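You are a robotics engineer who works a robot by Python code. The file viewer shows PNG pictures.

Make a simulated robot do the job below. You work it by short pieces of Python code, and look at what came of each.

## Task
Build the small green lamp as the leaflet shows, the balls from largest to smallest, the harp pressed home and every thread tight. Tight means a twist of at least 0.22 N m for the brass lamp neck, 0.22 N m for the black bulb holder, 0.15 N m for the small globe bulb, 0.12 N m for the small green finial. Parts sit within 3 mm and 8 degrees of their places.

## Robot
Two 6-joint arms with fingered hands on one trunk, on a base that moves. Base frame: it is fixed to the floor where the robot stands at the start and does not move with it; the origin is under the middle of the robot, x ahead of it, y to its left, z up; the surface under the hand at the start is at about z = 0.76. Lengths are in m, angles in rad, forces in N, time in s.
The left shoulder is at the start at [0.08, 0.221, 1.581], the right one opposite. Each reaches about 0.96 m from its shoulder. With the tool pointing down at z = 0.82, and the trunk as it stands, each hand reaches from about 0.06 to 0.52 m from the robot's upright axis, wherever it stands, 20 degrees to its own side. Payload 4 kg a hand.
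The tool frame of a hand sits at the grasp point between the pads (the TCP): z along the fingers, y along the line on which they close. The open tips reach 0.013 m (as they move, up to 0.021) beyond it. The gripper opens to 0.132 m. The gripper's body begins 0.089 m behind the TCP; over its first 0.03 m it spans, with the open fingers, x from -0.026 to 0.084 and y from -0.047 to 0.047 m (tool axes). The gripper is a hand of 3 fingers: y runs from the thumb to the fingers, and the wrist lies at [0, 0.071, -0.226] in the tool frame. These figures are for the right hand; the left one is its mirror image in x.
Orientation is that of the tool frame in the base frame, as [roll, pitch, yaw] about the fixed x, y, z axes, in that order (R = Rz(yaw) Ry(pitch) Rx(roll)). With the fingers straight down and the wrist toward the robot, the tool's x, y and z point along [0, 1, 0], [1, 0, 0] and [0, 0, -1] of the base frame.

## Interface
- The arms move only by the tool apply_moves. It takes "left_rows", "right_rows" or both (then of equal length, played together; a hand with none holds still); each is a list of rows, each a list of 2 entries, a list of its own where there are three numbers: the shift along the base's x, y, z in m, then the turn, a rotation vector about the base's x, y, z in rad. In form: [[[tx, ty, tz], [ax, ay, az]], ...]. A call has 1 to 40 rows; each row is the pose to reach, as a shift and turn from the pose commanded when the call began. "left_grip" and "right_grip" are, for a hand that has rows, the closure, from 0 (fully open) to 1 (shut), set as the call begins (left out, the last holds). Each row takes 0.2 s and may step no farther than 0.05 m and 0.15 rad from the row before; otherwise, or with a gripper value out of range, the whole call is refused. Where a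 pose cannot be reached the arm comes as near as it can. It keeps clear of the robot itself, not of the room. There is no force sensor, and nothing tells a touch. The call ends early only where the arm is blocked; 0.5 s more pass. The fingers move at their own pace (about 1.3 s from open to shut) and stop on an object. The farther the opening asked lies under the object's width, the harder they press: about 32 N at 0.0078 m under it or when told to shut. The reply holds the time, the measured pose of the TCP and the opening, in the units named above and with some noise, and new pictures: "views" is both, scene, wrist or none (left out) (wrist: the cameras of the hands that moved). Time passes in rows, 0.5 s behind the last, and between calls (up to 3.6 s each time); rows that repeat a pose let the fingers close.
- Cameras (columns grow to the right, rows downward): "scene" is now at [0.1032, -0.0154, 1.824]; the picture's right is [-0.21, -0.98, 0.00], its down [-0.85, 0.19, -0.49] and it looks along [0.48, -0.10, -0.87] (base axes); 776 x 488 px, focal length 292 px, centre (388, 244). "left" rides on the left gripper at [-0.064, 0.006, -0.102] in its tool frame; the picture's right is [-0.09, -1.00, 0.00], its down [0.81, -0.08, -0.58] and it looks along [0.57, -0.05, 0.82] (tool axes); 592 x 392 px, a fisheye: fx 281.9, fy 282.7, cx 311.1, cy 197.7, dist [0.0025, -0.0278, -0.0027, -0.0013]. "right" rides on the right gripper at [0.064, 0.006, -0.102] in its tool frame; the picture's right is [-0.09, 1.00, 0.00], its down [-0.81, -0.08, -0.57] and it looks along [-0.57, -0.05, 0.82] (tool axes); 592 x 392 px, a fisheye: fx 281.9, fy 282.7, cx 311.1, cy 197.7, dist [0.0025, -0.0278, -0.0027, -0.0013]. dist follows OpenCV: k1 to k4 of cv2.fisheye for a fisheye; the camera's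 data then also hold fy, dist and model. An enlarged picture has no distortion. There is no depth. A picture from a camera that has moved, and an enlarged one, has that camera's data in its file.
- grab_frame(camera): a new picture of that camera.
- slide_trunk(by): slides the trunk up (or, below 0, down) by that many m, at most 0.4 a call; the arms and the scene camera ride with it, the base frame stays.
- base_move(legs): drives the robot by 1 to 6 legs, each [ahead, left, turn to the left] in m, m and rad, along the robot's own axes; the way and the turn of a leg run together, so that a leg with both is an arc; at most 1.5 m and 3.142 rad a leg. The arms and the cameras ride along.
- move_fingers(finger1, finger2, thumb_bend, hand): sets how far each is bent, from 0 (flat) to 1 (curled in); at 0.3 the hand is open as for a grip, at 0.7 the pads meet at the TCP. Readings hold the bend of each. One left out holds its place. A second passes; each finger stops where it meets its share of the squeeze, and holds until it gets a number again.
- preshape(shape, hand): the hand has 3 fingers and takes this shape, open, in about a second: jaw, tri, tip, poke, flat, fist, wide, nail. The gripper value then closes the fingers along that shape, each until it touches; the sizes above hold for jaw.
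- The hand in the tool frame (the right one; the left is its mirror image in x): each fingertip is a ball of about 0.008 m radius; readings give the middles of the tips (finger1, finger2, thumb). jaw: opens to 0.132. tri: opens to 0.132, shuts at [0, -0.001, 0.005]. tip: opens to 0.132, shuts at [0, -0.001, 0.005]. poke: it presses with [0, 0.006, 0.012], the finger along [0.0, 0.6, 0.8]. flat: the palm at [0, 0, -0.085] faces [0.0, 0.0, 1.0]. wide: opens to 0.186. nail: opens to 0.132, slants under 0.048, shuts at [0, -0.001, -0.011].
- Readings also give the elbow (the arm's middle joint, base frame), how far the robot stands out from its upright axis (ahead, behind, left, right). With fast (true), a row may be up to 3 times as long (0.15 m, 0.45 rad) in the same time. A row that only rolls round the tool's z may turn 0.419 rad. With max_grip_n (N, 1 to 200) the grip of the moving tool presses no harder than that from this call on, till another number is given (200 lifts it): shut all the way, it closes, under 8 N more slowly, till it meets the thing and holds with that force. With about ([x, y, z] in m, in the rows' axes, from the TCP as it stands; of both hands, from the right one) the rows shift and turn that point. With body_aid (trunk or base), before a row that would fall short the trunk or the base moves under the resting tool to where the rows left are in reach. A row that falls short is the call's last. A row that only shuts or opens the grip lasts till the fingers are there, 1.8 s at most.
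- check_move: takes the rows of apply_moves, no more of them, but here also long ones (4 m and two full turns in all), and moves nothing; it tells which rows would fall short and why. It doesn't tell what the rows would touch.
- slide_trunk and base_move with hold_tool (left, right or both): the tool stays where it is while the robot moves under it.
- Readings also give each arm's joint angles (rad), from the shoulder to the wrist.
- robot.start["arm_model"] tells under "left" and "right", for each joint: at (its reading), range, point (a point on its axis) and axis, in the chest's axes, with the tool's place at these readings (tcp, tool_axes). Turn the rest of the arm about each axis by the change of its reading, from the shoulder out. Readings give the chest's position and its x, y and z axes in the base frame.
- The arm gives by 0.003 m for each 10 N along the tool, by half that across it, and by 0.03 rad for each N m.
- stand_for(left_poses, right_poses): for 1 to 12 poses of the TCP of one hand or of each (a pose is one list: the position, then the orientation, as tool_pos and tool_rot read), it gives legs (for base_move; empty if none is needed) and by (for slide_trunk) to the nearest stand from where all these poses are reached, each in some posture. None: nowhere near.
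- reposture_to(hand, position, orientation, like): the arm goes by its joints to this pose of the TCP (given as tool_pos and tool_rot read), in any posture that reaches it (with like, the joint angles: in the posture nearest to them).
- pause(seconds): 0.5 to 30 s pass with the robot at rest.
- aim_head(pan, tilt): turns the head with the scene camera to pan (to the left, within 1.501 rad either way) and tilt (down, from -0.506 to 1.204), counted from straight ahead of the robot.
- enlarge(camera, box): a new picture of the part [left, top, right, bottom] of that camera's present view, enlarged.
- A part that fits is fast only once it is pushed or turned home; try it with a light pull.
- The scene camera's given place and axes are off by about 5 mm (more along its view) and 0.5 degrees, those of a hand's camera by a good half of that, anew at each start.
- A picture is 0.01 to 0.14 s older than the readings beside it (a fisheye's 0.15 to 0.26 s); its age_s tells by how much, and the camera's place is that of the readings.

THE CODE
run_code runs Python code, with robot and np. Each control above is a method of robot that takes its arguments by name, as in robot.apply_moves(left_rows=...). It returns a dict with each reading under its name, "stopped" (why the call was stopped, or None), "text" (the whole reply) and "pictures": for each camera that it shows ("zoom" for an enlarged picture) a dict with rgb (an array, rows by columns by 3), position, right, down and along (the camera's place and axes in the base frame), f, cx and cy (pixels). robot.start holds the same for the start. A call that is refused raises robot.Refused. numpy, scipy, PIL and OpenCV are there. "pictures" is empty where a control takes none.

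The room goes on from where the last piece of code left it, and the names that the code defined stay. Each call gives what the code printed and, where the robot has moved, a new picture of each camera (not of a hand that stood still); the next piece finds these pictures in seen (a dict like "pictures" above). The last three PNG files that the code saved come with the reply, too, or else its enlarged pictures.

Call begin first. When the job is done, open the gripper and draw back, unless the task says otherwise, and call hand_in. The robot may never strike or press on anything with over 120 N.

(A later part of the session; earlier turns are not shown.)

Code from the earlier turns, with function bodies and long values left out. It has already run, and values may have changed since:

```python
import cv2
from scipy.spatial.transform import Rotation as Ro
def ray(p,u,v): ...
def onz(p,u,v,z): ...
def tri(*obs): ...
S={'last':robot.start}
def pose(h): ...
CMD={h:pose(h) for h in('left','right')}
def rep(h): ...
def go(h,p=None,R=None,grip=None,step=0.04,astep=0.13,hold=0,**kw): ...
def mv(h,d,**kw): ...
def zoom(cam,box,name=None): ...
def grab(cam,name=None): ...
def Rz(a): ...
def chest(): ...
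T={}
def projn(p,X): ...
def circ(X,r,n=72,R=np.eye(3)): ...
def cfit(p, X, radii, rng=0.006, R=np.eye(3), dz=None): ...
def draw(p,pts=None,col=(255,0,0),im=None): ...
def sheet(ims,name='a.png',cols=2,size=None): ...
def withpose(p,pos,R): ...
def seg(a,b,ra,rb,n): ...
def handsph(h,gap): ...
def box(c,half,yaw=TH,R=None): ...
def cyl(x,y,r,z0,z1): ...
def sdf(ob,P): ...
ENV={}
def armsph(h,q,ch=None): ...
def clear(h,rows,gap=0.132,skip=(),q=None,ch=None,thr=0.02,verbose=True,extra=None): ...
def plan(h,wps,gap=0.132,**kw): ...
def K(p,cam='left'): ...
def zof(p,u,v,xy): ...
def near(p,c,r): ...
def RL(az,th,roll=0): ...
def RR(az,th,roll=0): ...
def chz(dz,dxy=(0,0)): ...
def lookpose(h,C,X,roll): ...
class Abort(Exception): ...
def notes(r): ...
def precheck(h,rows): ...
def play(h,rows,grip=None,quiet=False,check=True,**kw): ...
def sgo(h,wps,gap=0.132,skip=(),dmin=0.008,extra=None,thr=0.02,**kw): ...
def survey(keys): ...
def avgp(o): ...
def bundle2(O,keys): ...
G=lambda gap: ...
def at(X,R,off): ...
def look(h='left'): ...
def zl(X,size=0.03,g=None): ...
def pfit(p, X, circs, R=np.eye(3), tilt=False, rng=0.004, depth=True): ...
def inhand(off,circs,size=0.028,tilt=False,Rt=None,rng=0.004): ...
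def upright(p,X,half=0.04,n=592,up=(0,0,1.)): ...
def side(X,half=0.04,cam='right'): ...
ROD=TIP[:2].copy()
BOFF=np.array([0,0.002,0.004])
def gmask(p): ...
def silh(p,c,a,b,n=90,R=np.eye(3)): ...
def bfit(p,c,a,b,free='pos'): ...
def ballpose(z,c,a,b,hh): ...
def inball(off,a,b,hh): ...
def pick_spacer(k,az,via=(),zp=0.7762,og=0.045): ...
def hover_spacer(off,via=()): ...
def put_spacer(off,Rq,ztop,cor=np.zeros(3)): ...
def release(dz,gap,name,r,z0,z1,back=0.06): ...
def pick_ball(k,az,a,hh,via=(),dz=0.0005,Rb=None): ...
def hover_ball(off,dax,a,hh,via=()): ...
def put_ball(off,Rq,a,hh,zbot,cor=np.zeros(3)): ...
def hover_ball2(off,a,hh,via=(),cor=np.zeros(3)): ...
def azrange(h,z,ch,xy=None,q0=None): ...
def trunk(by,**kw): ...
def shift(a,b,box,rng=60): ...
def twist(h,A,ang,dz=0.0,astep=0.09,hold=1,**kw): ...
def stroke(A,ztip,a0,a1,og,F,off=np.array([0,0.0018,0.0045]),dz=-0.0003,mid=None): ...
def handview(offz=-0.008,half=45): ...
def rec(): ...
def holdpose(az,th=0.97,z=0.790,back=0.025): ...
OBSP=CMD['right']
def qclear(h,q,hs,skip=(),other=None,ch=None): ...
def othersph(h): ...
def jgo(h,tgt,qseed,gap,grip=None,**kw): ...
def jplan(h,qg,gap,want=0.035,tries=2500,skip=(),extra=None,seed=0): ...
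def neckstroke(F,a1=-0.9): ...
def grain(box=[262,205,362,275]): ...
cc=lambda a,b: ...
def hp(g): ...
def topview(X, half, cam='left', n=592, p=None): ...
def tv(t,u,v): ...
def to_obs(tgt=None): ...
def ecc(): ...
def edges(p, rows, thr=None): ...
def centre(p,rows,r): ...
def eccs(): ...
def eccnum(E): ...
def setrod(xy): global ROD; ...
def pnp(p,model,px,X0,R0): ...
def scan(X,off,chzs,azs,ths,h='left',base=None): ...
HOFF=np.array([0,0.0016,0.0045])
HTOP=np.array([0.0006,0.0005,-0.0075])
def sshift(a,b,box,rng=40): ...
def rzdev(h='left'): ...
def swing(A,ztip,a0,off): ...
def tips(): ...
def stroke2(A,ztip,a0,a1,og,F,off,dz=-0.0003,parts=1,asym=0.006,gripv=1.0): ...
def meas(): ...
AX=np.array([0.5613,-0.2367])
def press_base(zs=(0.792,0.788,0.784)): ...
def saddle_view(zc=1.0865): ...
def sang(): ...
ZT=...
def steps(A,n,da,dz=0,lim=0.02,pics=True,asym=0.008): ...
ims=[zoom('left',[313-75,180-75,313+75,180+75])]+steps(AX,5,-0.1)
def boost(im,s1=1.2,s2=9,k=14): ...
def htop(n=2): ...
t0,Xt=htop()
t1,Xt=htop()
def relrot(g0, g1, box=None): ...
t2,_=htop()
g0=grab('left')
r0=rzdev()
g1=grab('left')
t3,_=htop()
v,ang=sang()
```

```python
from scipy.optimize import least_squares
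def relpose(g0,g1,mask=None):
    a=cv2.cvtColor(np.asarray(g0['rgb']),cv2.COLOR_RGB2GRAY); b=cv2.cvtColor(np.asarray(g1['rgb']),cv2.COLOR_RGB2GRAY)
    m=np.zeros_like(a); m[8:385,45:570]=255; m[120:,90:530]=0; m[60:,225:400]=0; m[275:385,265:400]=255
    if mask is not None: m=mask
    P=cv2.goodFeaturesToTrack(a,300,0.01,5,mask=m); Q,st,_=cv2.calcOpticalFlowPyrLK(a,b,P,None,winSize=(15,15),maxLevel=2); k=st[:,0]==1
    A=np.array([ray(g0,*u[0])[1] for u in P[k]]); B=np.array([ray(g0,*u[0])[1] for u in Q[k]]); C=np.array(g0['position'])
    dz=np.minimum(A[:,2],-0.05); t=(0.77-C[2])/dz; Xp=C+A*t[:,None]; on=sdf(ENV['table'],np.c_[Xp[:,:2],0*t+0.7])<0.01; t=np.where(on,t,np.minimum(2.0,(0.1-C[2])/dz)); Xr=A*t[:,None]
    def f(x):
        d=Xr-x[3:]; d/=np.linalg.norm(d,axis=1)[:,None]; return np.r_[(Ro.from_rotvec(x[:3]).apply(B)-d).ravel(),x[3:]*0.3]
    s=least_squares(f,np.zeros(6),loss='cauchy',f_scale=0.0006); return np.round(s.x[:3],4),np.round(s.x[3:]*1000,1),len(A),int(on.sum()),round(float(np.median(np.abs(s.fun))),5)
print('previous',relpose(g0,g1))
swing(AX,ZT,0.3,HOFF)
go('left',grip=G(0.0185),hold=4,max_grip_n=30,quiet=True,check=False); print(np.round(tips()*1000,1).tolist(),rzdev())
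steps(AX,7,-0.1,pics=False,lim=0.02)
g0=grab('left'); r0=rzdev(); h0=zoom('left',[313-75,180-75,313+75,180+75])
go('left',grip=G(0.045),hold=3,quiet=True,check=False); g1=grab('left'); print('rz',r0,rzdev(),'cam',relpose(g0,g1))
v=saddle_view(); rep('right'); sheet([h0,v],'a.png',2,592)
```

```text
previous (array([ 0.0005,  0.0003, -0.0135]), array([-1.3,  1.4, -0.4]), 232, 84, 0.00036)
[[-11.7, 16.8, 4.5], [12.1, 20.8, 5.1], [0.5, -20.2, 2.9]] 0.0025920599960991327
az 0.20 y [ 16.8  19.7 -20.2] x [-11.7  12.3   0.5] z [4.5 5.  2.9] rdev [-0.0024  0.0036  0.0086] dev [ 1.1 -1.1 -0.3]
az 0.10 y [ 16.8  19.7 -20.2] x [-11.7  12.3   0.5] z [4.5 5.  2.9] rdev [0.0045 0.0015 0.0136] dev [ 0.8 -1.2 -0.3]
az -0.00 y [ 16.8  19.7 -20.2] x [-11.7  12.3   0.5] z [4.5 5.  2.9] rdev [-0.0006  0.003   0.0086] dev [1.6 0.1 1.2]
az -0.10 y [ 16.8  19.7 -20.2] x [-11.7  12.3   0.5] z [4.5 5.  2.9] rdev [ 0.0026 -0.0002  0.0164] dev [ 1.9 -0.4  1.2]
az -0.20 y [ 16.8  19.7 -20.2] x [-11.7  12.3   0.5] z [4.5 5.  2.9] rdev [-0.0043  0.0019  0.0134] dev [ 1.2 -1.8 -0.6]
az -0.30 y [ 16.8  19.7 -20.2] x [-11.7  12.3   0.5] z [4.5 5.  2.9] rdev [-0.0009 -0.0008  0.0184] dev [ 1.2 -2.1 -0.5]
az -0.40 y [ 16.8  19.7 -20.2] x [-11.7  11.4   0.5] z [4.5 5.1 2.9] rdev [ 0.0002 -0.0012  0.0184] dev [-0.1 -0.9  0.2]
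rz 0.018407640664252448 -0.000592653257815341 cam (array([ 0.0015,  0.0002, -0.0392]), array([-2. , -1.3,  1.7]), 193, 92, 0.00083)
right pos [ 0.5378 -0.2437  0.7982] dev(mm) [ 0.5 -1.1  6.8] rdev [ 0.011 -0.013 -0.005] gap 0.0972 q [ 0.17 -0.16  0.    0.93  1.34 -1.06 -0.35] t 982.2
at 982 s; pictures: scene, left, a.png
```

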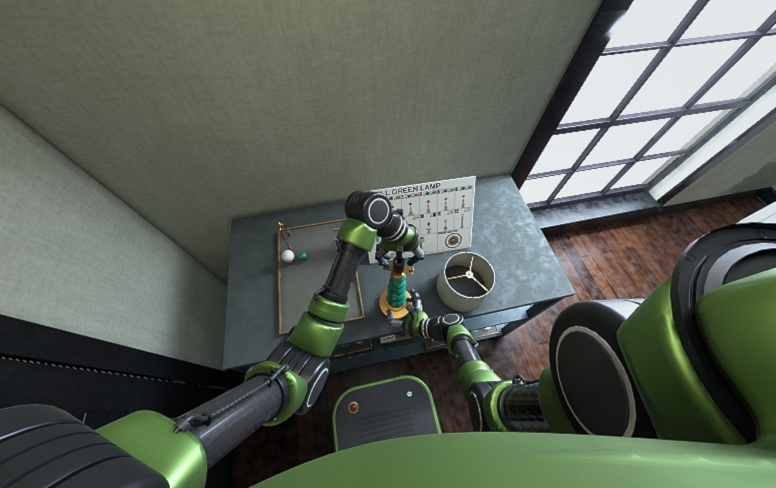

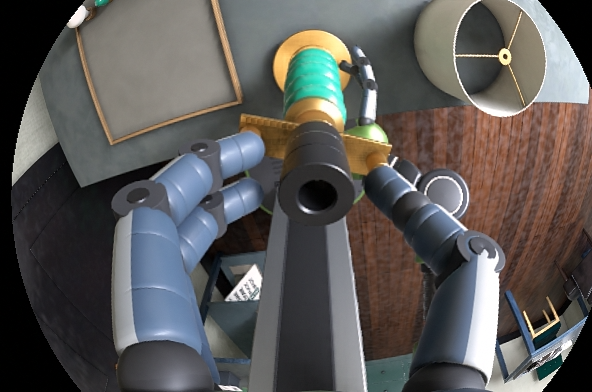

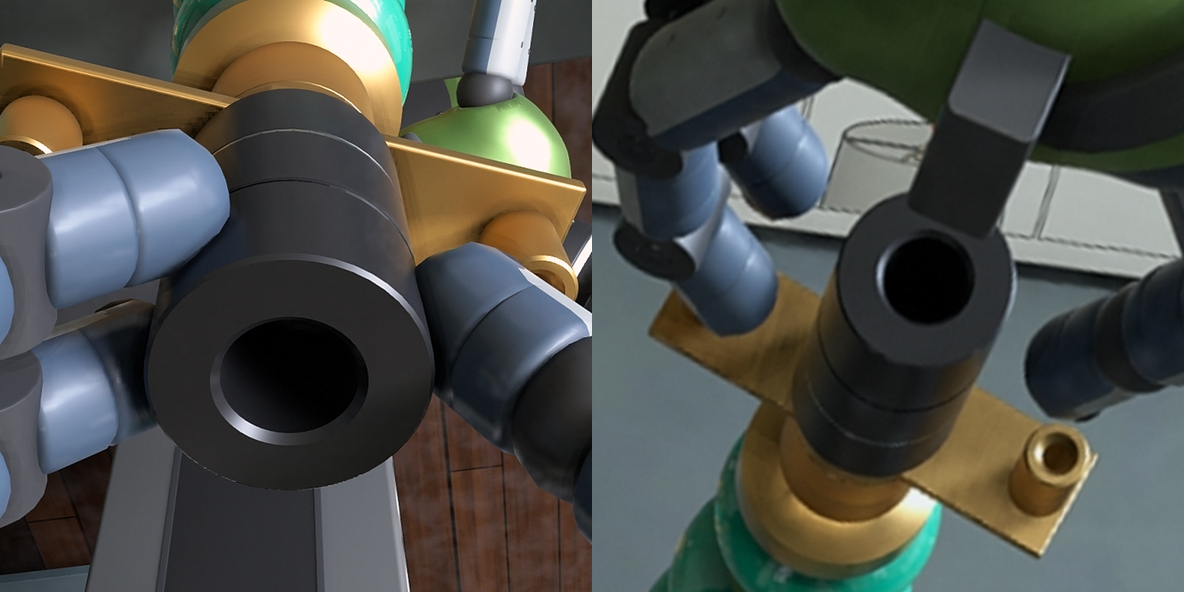

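```python
go('left',grip=G(0.06),hold=1,max_grip_n=200,quiet=True,check=False)
mv('left',[0,0,0.045],step=0.02)
OB1=(OBSP[0]+[0,0,0.02],OBSP[1])
to_obs(OB1)
sgo('left',[at(np.r_[ROD,1.16],RL(-0.3,0.5),HOFF)],gap=0.06,hold=2)
Xh=np.r_[ROD,1.1165]; z1=zl(Xh,0.055); u,sc,U=cfit(z1,Xh,[0.0156,0.0087]); print(onz(z1,*u,1.1165),sc)
s=side(np.r_[ROD,1.08],0.06); T['held_side']=s
sheet([draw(z1,U),s,side(np.r_[ROD,0.94],0.2,'scene')],'a.png',2,700)
```

```text
left pos [ 0.5606 -0.238   1.1533] dev(mm) [-0.1  0.2  0.3] rdev [ 0.001 -0.    -0.001] gap 0.0597 q [-0.62  0.32  0.    1.8   0.68 -1.8   2.16] t 984.3
end q [ 0.31 -0.34  0.    1.24  1.17 -1.19 -0.25] margin 0.81 jump 0.05 close: {'lbase': (0.0182, 'tip', 0), 'lstep': (0.0188, 'tip', 0)}
end clearances 0.034 0.096
path [[ 0.47 -0.39  0.    1.38  1.4  -1.18  0.87]
 [ 0.49 -0.34  0.    1.25  1.29 -1.33  1.13]
 [ 0.85 -0.28  0.    1.11  1.78 -1.6   1.76]
 [ 0.84 -0.04  0.    1.62  1.75 -1.71  1.99]]
right pos [ 0.5426 -0.4169  1.1214] dev(mm) [ 0.9 -0.6 -0.3] rdev [-0.     0.005 -0.003] gap 0.0656 q [ 0.86 -0.05  0.    1.64  1.75 -1.72  2.  ] t 994.8
right pos [ 0.5429 -0.4172  1.1216] dev(mm) [ 1.2 -0.9 -0.1] rdev [-0.     0.005 -0.003] gap 0.132 q [ 0.86 -0.06  0.    1.64  1.75 -1.72  2.  ] t 996.2
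end q [-0.74  0.06  0.    2.1   0.37 -1.4   2.02] margin 0.25 jump 0.07 close: {}
left pos [ 0.5589 -0.2355  1.1643] dev(mm) [-0.6  2.5  0.4] rdev [ 0.002  0.002 -0.006] gap 0.0597 q [-0.75  0.05  0.    2.12  0.37 -1.41  2.02] t 998.5
[ 0.5586 -0.2367  1.1165] 0.6006884180196257
at 999 s; pictures: scene, right, left, a.png
```

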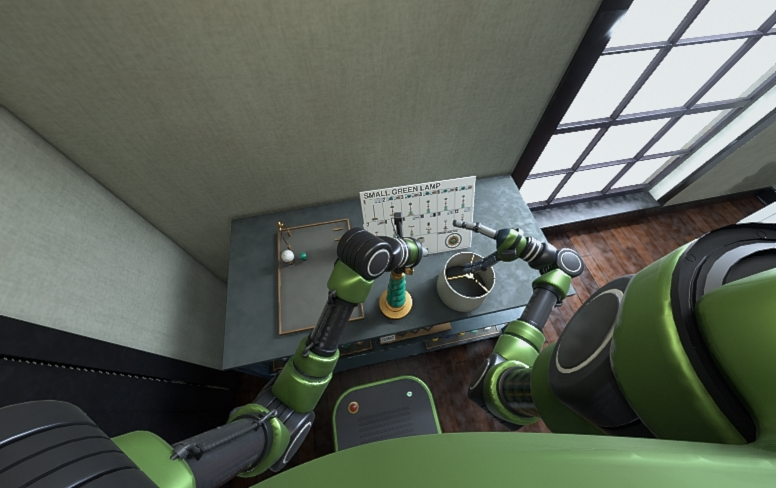

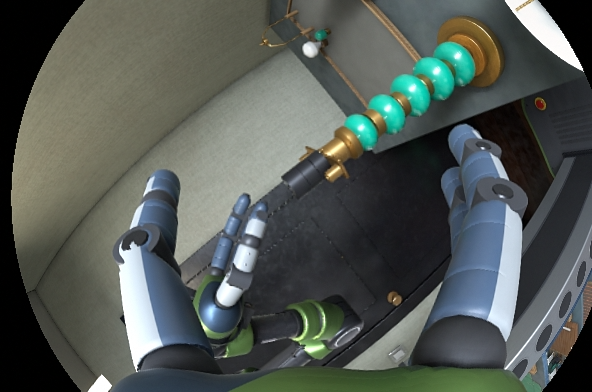

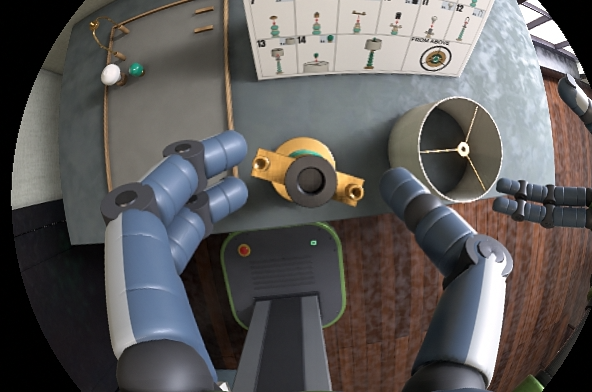

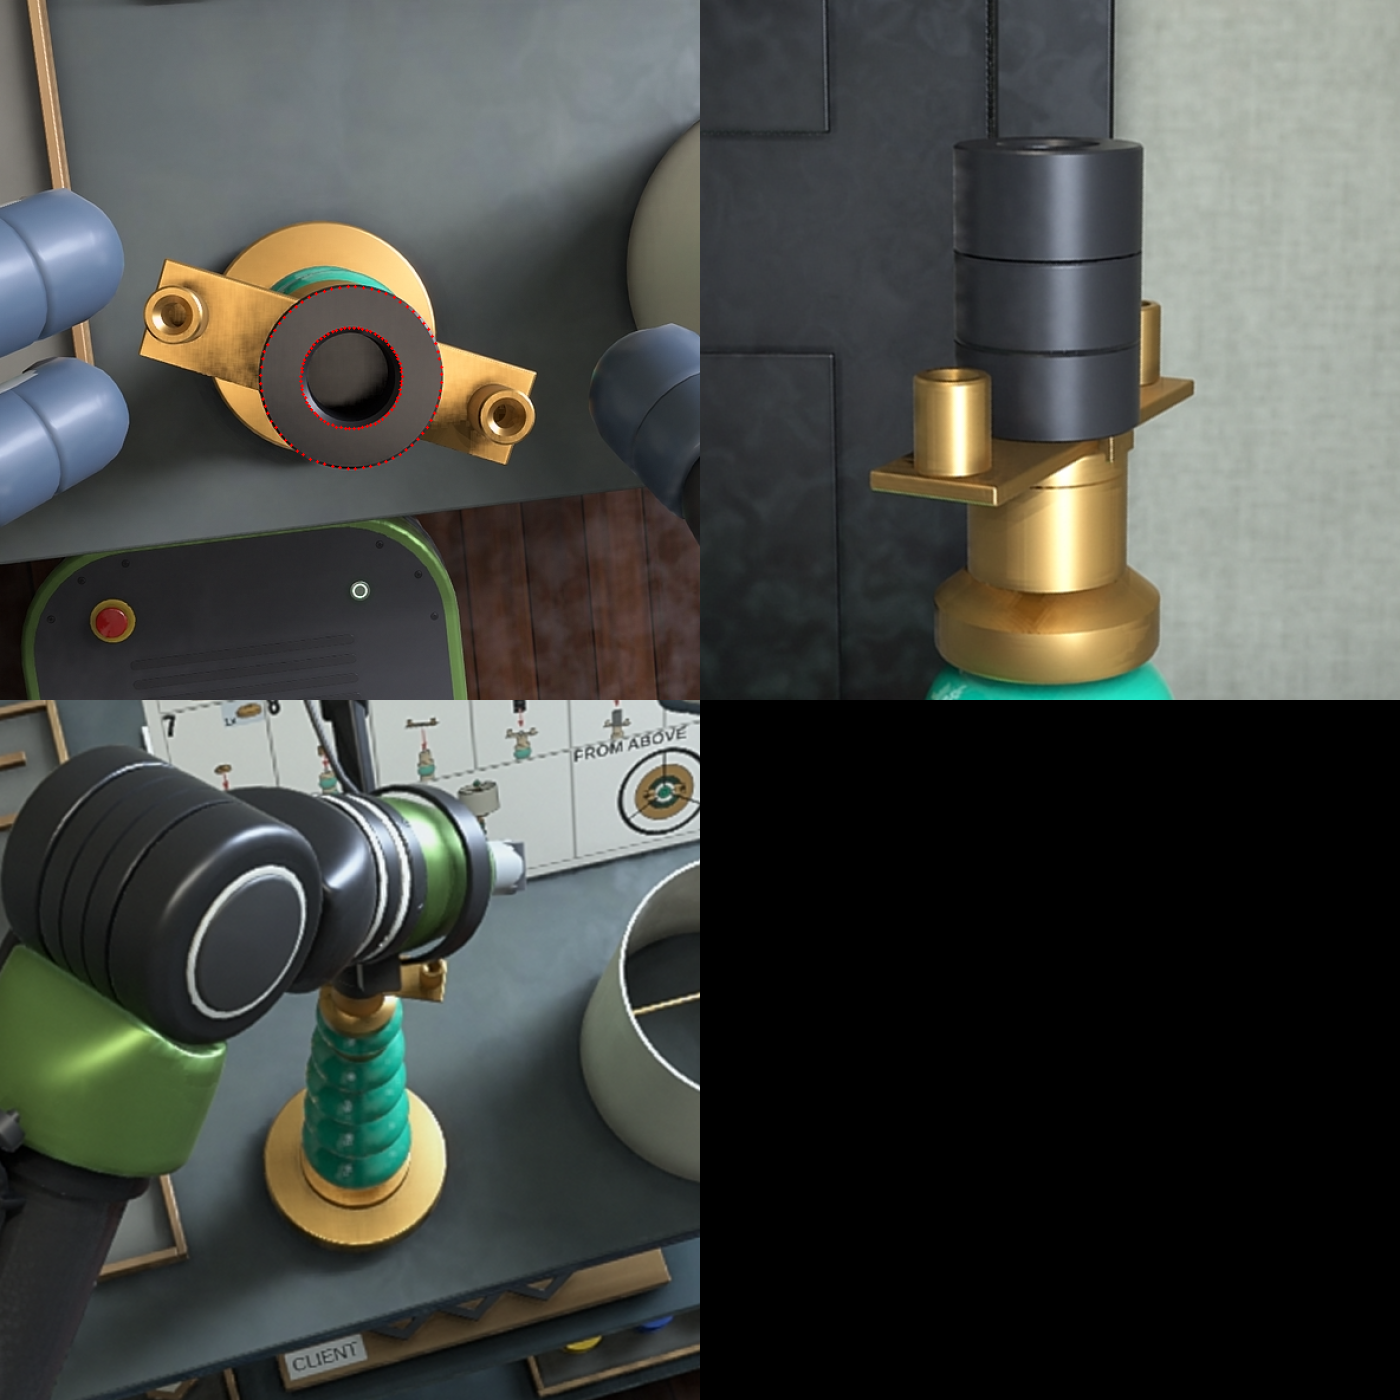

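```python
setrod([0.5595,-0.2368]); LUG=np.radians(60.6)
ENV['stG_']=None; ENV.pop('stG_')
print(ENV['stG'])
```

```text
Traceback (most recent call last):
  File "code151", line 1, in <module>
    setrod([0.5595,-0.2368]); LUG=np.radians(60.6)
    ~~~~~~^^^^^^^^^^^^^^^^^^
  File "code107", line 6, in setrod
    if k.startswith('st') or k in('lbase','lstep'): o=ENV[k]; ENV[k]=cyl(*ROD,*o[3:])
                                                                     ~~~^^^^^^^^^^^^^
TypeError: cyl() missing 2 required positional arguments: 'z0' and 'z1'
at 999 s; pictures: none, as the robot has not moved
```

```python
ENV.pop('stG'); setrod([0.5595,-0.2368]); LUG=np.radians(60.6)
ENV['saddle']=('box',np.r_[ROD[:2],1.076],np.array([0.042,0.011,0.011]),Rz(LUG))
cp,cR=chest()
scan([0.8456,0.1029,0.819],BOFF,[1.35,1.3],[-0.6,-0.3,0,0.3,0.6,0.8],[0,0.2,0.4])
sgo('left',[(np.array([0.60,-0.17,1.19]),RL(-0.1,0.3)),(np.array([0.68,-0.03,1.20]),RL(0.1,0.2))],gap=0.06)
trunk(-0.25,hold_tool='right')
BX=np.array([0.8456,0.1029,0.819])
sgo('left',[at(BX+[-0.03,-0.02,0.12],RL(0.5,0.4),BOFF),at(BX+[-0.01,-0.005,0.075],RL(0.6,0.4),BOFF)],gap=0.07,grip=G(0.07),hold=2)
z1=zl(BX,0.04); T['b1']=z1
sheet([z1,side(BX+[0,0,-0.01],0.05,'scene')],'a.png',2,700)
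```

```text
chest 1.35
  th 0  0.22  0.28  0.40  0.55  0.70  0.72
  th 0.2  0.16  0.30  0.47  0.64  0.80  0.73
  th 0.4  0.21  0.38  0.58  0.78  0.95  0.73
chest 1.3
  th 0  0.03  0.14  0.28  0.43  0.58  0.65
  th 0.2  0.04  0.19  0.36  0.53  0.68  0.68
  th 0.4  0.10  0.28  0.48  0.67  0.82  0.70
end q [-0.14  0.24  0.    2.06  0.61 -1.81  2.14] margin 0.2 jump 0.04 close: {}
left pos [ 0.68   -0.0294  1.1979] dev(mm) [ 0.   0.6 -2.1] rdev [ 0.001  0.005 -0.001] gap 0.0593 q [-0.14  0.23  0.    2.08  0.61 -1.81  2.14] t 1001.4
trunk [0.1372, -0.0774, 1.3276] None []
end q [ 0.04  0.35  0.    1.67  0.34 -1.31  2.12] margin 0.22 jump 0.04 close: {}
left pos [0.8353 0.0954 0.8967] dev(mm) [-0.1  0.  -1. ] rdev [ 0.002 -0.004  0.002] gap 0.0697 q [ 0.04  0.34  0.    1.7   0.34 -1.31  2.12] t 1007.6
at 1008 s; pictures: scene, left, a.png
```

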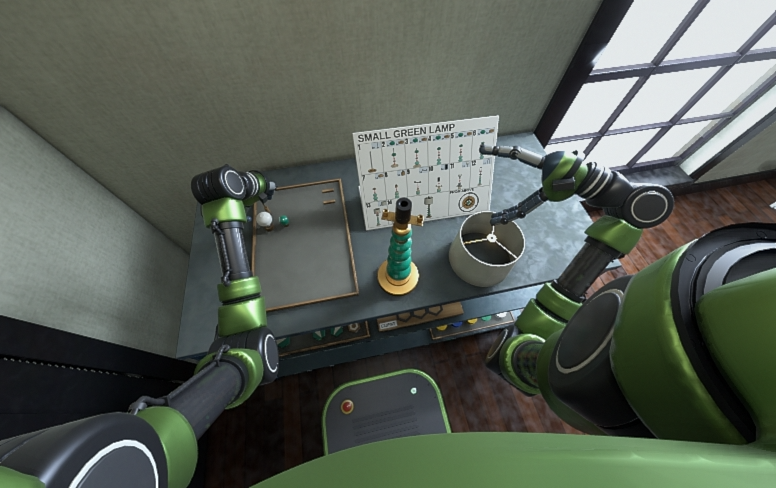

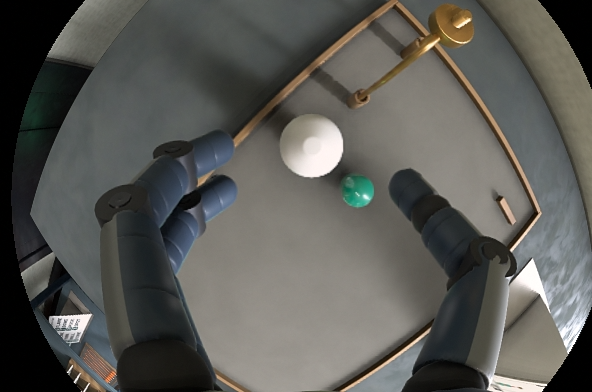

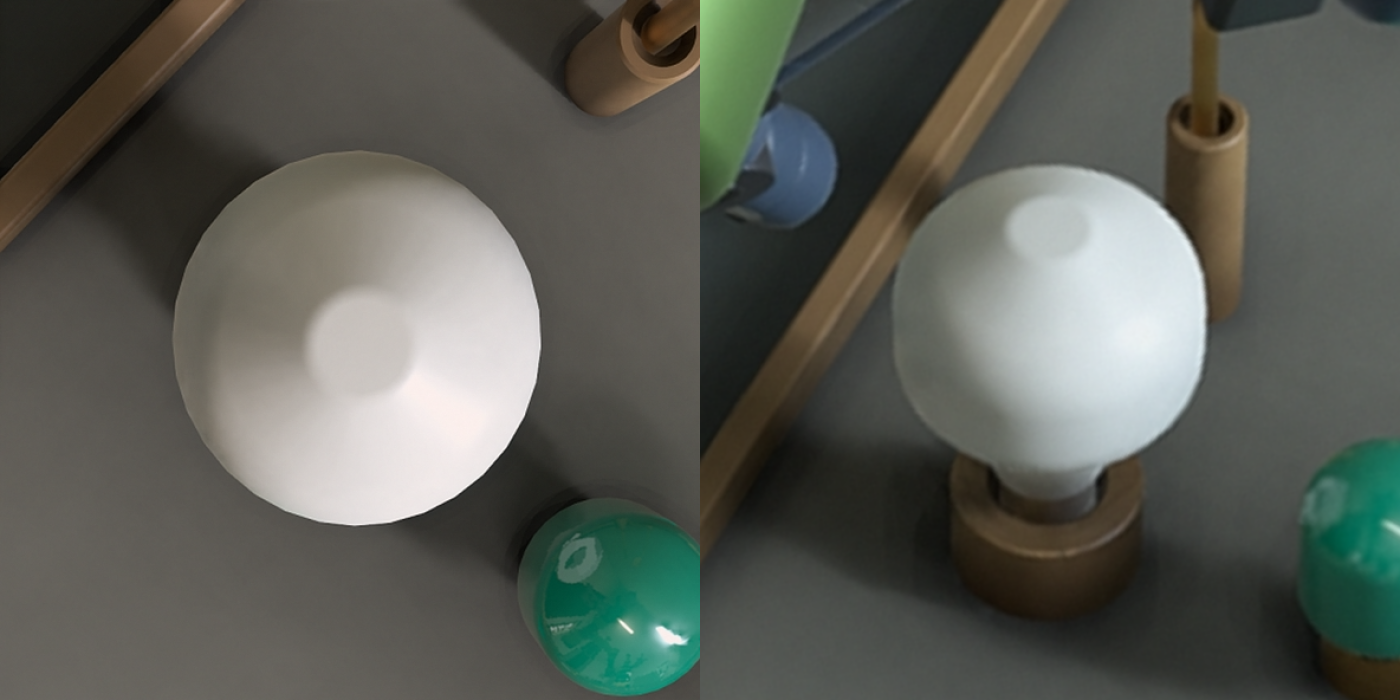

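```python
sc_=side(BX+[0,0,-0.01],0.05,'scene'); k=592/700
u1,s1,U1=cfit(z1,BX+[0,0,0.005],[0.0212]); print(onz(z1,*u1,0.824),s1)
top1=np.array([360,341])*z1['rgb'].shape[1]/700
sgo('left',[at(BX+[0,0,0.05],RL(0.7,0),BOFF)],gap=0.07,hold=2)
z2=zl(BX,0.045); T['b2']=z2
print('scene',[np.round(zof(sc_,u*k,v*k,BX),4) for u,v in((348,228),(350,290),(350,350),(347,487))])
sheet([draw(z1,U1),z2],'a.png',2,700)
```

```text
[0.8485 0.1034 0.824 ] 0.3826090753592838
end q [ 0.14  0.55  0.    1.33  0.54 -1.43  2.28] margin 0.58 jump 0.08 close: {'harp': (0.0099, 'thumb', 5)}
left pos [0.8463 0.1    0.8724] dev(mm) [-0.6 -1.4 -0.6] rdev [-0.001 -0.002  0.001] gap 0.0697 q [ 0.14  0.54  0.    1.36  0.54 -1.44  2.29] t 1009.2
scene [array([0.8455, 0.1032, 0.8354]), array([0.8456, 0.1029, 0.8221]), array([0.8456, 0.1029, 0.809 ]), array([0.8455, 0.1033, 0.778 ])]
at 1009 s; pictures: scene, left, a.png
```

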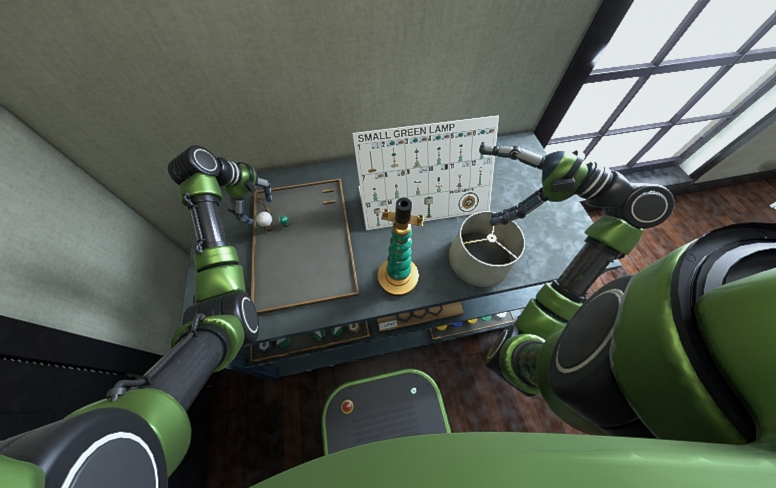

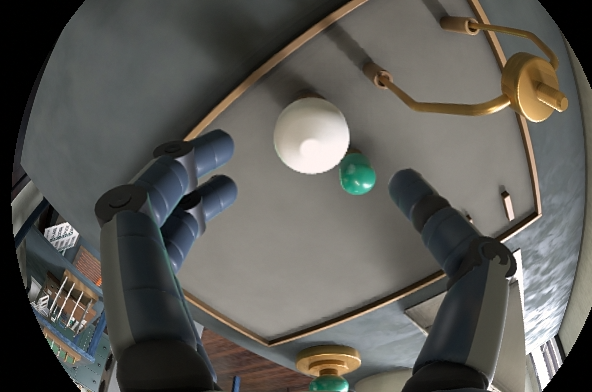

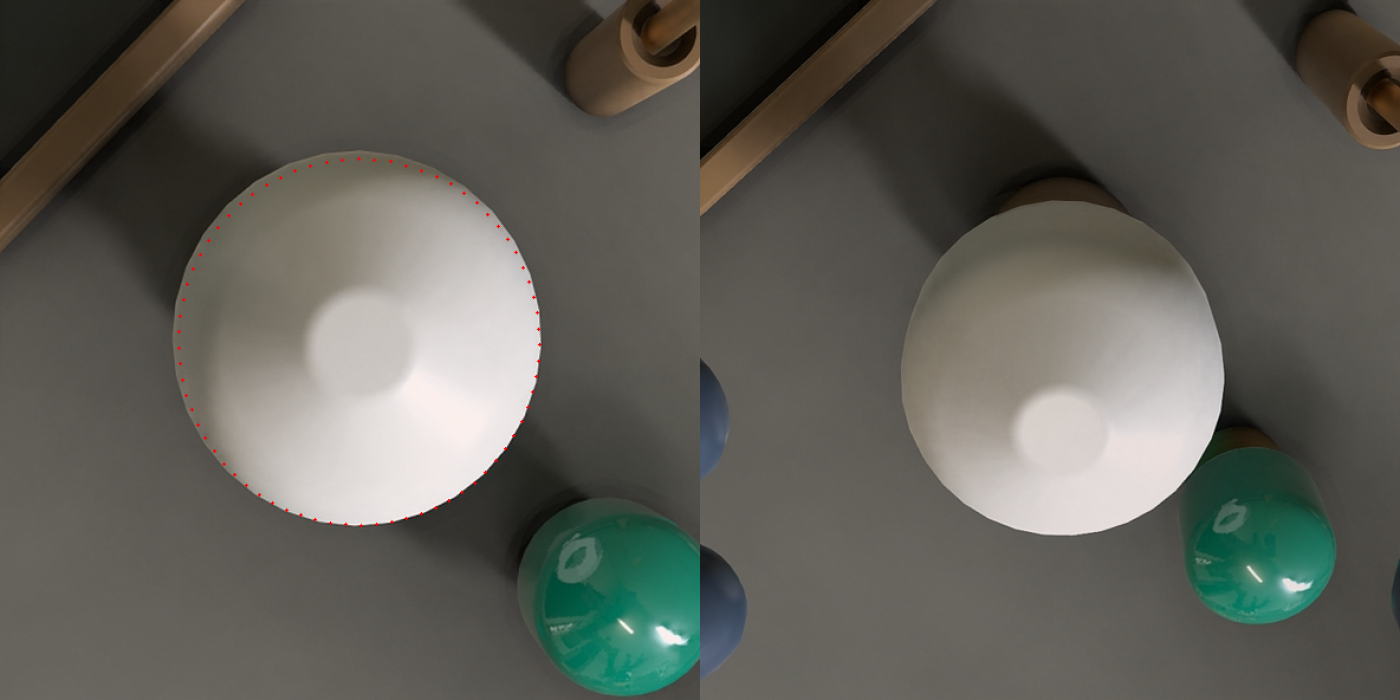

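```python
k1=z1['rgb'].shape[1]/700; k2=z2['rgb'].shape[1]/700
Bt=tri((z1,360*k1,341*k1),(z2,362*k2,432*k2)); Bw=tri((z1,357*k1,338*k1),(z2,363*k2,377*k2)); print(Bt,Bw)
Bt=Bt[0]; Bw=Bw[0]
print('radius',185*k1/z1['f']*np.dot(Bw-z1['position'],z1['along']),161*k2/z2['f']*np.dot(Bw-z2['position'],z2['along']))
im=draw(z2,projn(z2,np.vstack([circ(Bw,0.0218),circ(Bw-[0,0,0.012],0.0218)]))); sheet([im],'a.png',1,600)
BO=np.array([0,0.0013,0.0045])
for az in (0.7,0.8,0.9):
  print(az); plan('left',[at(np.r_[Bw[:2],0.86],RL(az,0),BO),at(np.r_[Bw[:2],0.817],RL(az,0),BO)],0.058)
```

```text
(array([0.849 , 0.1045, 0.8446]), [0.0003, 0.0003]) (array([0.8491, 0.1042, 0.8276]), [0.0002, 0.0002])
radius 0.021254084537613276 0.021189240570619466
0.7
end q [ 0.14  0.54  0.    1.2   0.55 -1.31  2.21] margin 0.6 jump 0.07 close: {'bulb': (0.0045, 'tip', 3), 'finial': (0.0185, 'tip', 3), 'harp': (-0.0028, 'palm', 3)}
0.8
end q [ 0.13  0.53  0.    1.22  0.51 -1.26  2.31] margin 0.61 jump 0.04 close: {'bulb': (0.0042, 'tip', 4), 'harp': (-0.0039, 'palm', 4)}
0.9
end q [ 0.13  0.51  0.    1.25  0.45 -1.22  2.41] margin 0.54 jump 0.06 close: {'bulb': (0.0039, 'tip', 5), 'harp': (-0.0047, 'palm', 5)}
at 1009 s; pictures: a.png
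```

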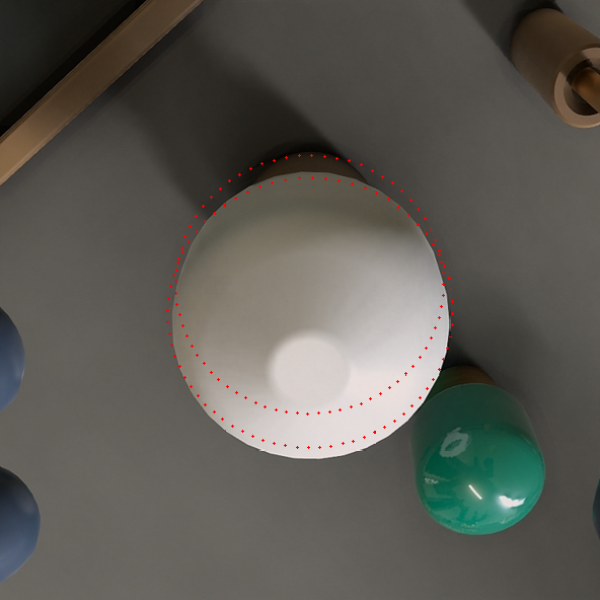

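```python
HP=np.array([0.937,0.091,0.86])
r1=side(np.array([0.849,0.104,0.805]),0.05); r2=side(HP,0.11); s3=side(HP,0.11,'scene')
g=look(); l1=K(withpose(zoom('left',[360,0,592,160]),*S['tp'])); T['hl1']=l1
print(l1['rgb'].shape)
sheet([r1,r2,s3,l1],'a.png',2,700)
```

```text
(592, 592, 3)
at 1009 s; pictures: a.png
```

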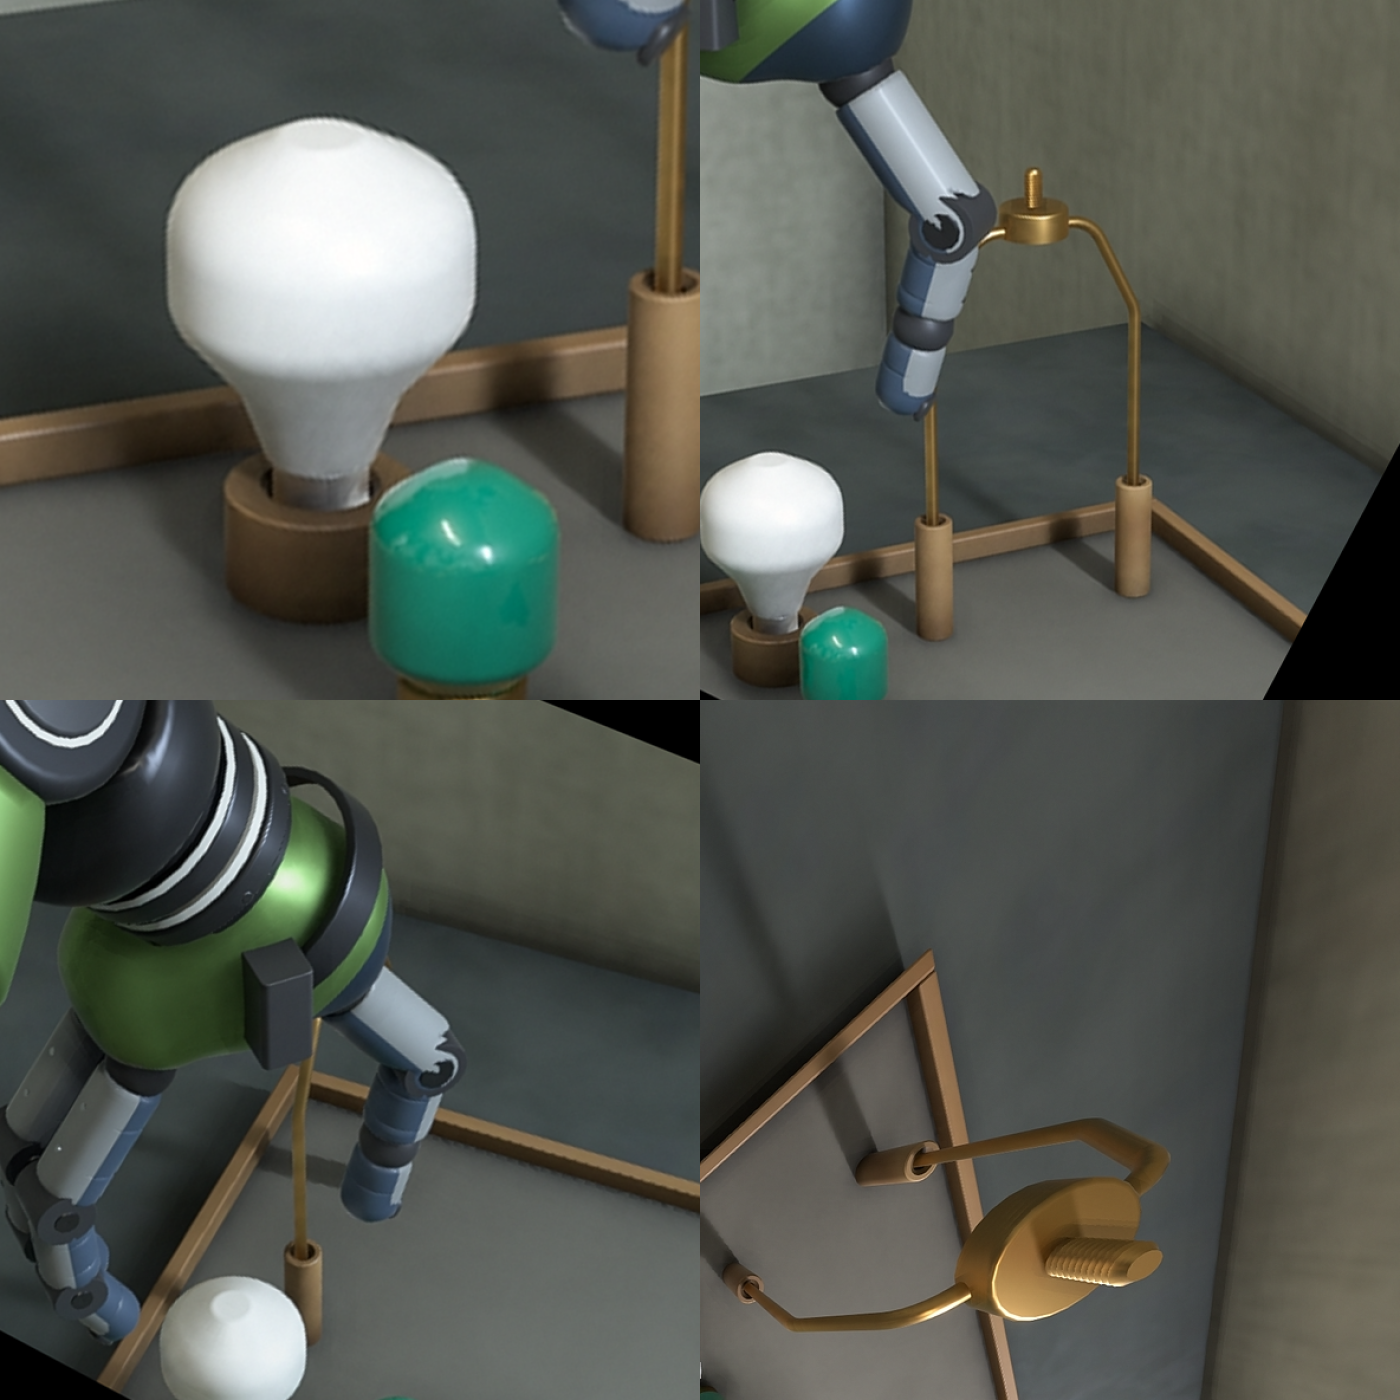

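```python
ENV.pop('harp'); hd=np.array([0.992,-0.126,0]); Hc=np.array([0.939,0.092,0])
ENV['harpL']=('box',Hc+[0,0,0.82],np.array([0.041,0.007,0.055]),Rz(-0.126)); ENV['harpM']=('box',Hc+[0,0,0.887],np.array([0.034,0.013,0.018]),Rz(-0.126)); ENV['harpS']=cyl(*Hc[:2],0.005,0.9,0.922)
ENV['bulb']=cyl(0.848,0.103,0.022,0.76,0.84)
g=look(); bias=CMD['left'][0]-S['tp'][0]; print(bias)
Bw=np.array([0.848,0.103,0.817]); R=RL(0.7,0)
go('left',grip=G(0.062),hold=1,quiet=True)
sgo('left',[at(Bw+bias+[0,0,0.035],R,BO),at(Bw+bias,R,BO)],gap=0.062,dmin=0.003,step=0.012,hold=2)
a=zl(Bw,0.045); b=side(Bw,0.05)
sheet([a,b],'a.png',2,700)
```

```text
[0.0003 0.0008 0.0003]
end q [ 0.15  0.54  0.    1.21  0.55 -1.31  2.21] margin 0.59 jump 0.05 close: {'bulb': (0.0097, 'tip', 2), 'finial': (0.0179, 'tip', 4), 'harpL': (0.0155, 'thumb', 4), 'harpM': (0.0137, 'palm', 4)}
left pos [0.8496 0.102  0.8224] dev(mm) [ 0.4 -0.8  0.6] rdev [-0.001 -0.002 -0.001] gap 0.062 q [ 0.14  0.52  0.    1.23  0.55 -1.32  2.21] t 1011.6
at 1012 s; pictures: scene, left, a.png
```

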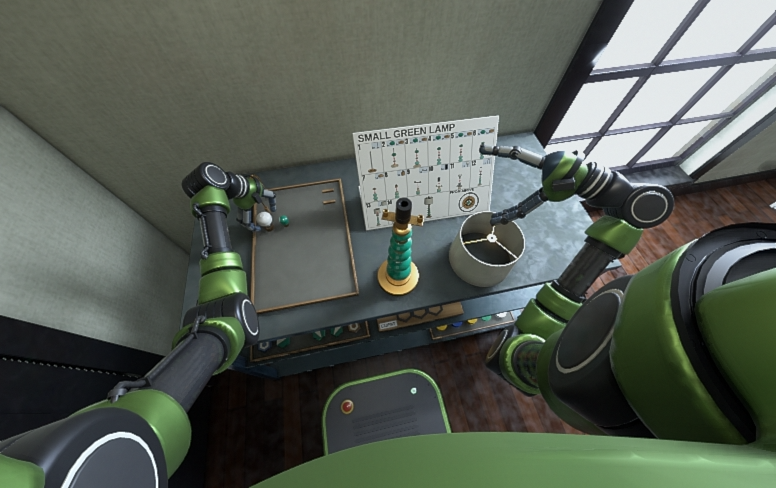

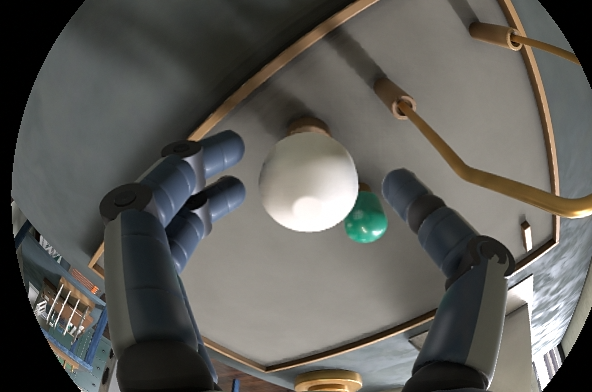

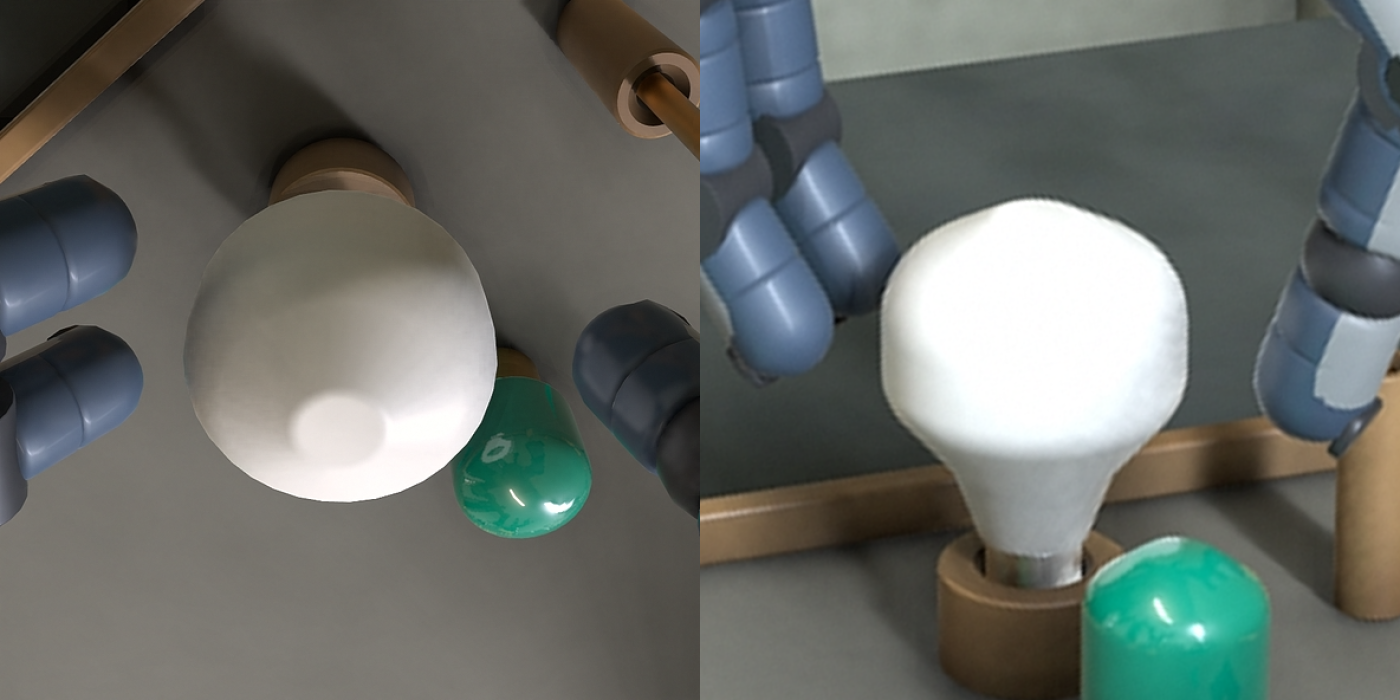

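```python
mv('left',R@[0,0.0015,0]+[0,0,-0.0005],hold=1,quiet=True)
r=go('left',grip=1.0,hold=4,max_grip_n=8,check=False); print(tips())
b0=side(Bw,0.05)
mv('left',[0,0,0.008],step=0.004,hold=1); b1=side(Bw,0.05)
mv('left',[0,0,0.022],step=0.006,hold=1); print(tips()); b2=side(Bw,0.05); a=zl(Bw+[0,0,0.03],0.045)
sheet([b0,b1,b2,a],'a.png',2,600)
```

```text
left pos [0.8483 0.1044 0.8217] dev(mm) [0.1 0.4 0.4] rdev [-0.001 -0.005 -0.001] gap 0.0364 q [ 0.15  0.52  0.    1.24  0.56 -1.32  2.21] t 1014.3
[[-0.0123  0.0246  0.0045]
 [ 0.012   0.0268  0.0051]
 [ 0.     -0.0278  0.0043]]
left pos [0.8496 0.1045 0.8273] dev(mm) [ 1.4  0.5 -2. ] rdev [-0.001 -0.005 -0.001] gap 0.0365 q [ 0.15  0.52  0.    1.26  0.55 -1.34  2.22] t 1015.2
left pos [0.8479 0.1041 0.8498] dev(mm) [-0.3  0.1 -1.5] rdev [ 0.001 -0.003 -0.001] gap 0.0365 q [ 0.15  0.53  0.    1.31  0.55 -1.39  2.25] t 1016.4
[[-0.013   0.0245  0.0051]
 [ 0.012   0.0268  0.0051]
 [-0.0004 -0.0267  0.0046]]
at 1016 s; pictures: scene, left, a.png
```

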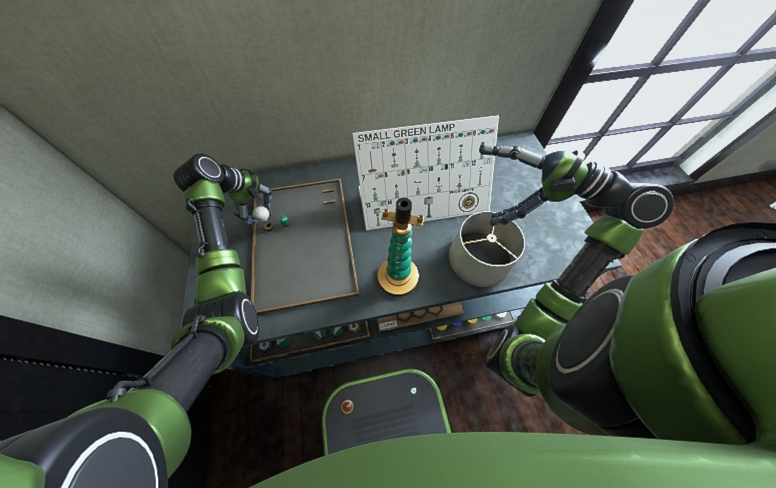

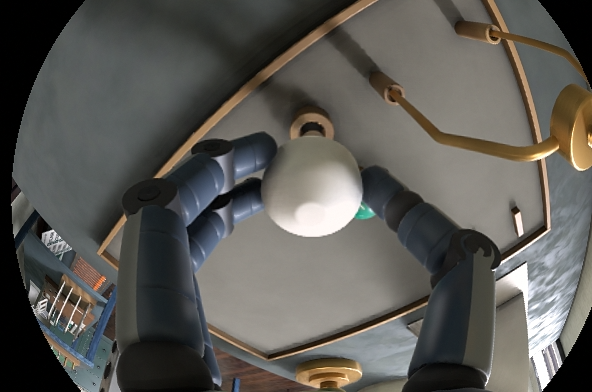

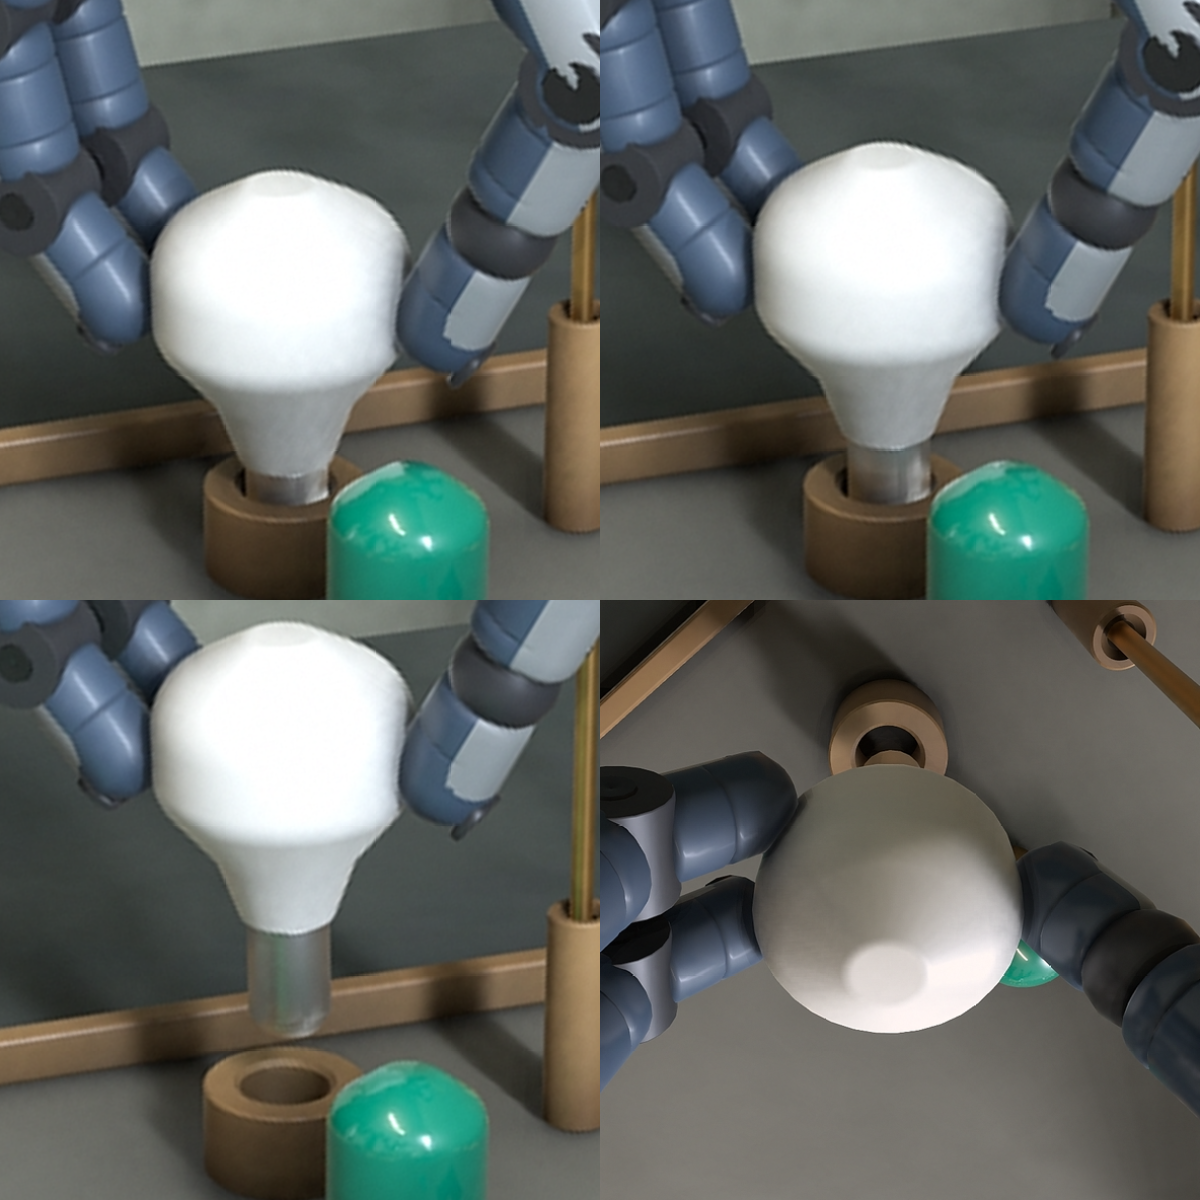

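```python
ENV['bulb']=cyl(0.848,0.103,0.014,0.76,0.785)
BB=BO+[0,0,0.050]
held=np.array([np.r_[0,0.001,0.004,0.022],np.r_[0,0.001,0.03,0.01],np.r_[0,0.001,0.047,0.007]])
sgo('left',[(np.array([0.83,0.10,0.90]),RL(0.6,0)),(np.array([0.68,-0.05,0.96]),RL(0.1,0.1))],gap=0.04,extra=held)
trunk(0.25,hold_tool='right')
HT=np.r_[ROD,1.1165]
sgo('left',[at(HT+[0,0,0.03],RL(0.1,0),BB),at(HT+[0,0,0.012],RL(0.1,0),BB)],gap=0.04,extra=held,dmin=0.005,hold=2)
X=np.r_[ROD,1.145]
a=side(X,0.06); b=zl(X,0.045); c=side(X,0.06,'scene')
sheet([a,b,c],'a.png',2,700)
```

```text
end q [-0.17  0.31  0.    1.99  0.64 -1.86  2.24] margin 0.15 jump 0.05 close: {}
left pos [ 0.6802 -0.0497  0.9584] dev(mm) [ 0.2  0.3 -1.6] rdev [-0.003 -0.005  0.006] gap 0.0365 q [-0.17  0.3   0.    2.01  0.63 -1.85  2.24] t 1018.5
trunk [0.1387, -0.0781, 1.576] None []
end q [-0.66  0.29  0.    1.94  0.43 -1.66  2.6 ] margin 0.16 jump 0.03 close: {'stH': (0.01, 'held', 16)}
left pos [ 0.5591 -0.2382  1.1845] dev(mm) [-0.5 -0.1  1.5] rdev [ 0.004  0.004 -0.004] gap 0.0357 q [-0.66  0.29  0.    1.96  0.43 -1.67  2.61] t 1025.0
at 1025 s; pictures: scene, left, a.png
```

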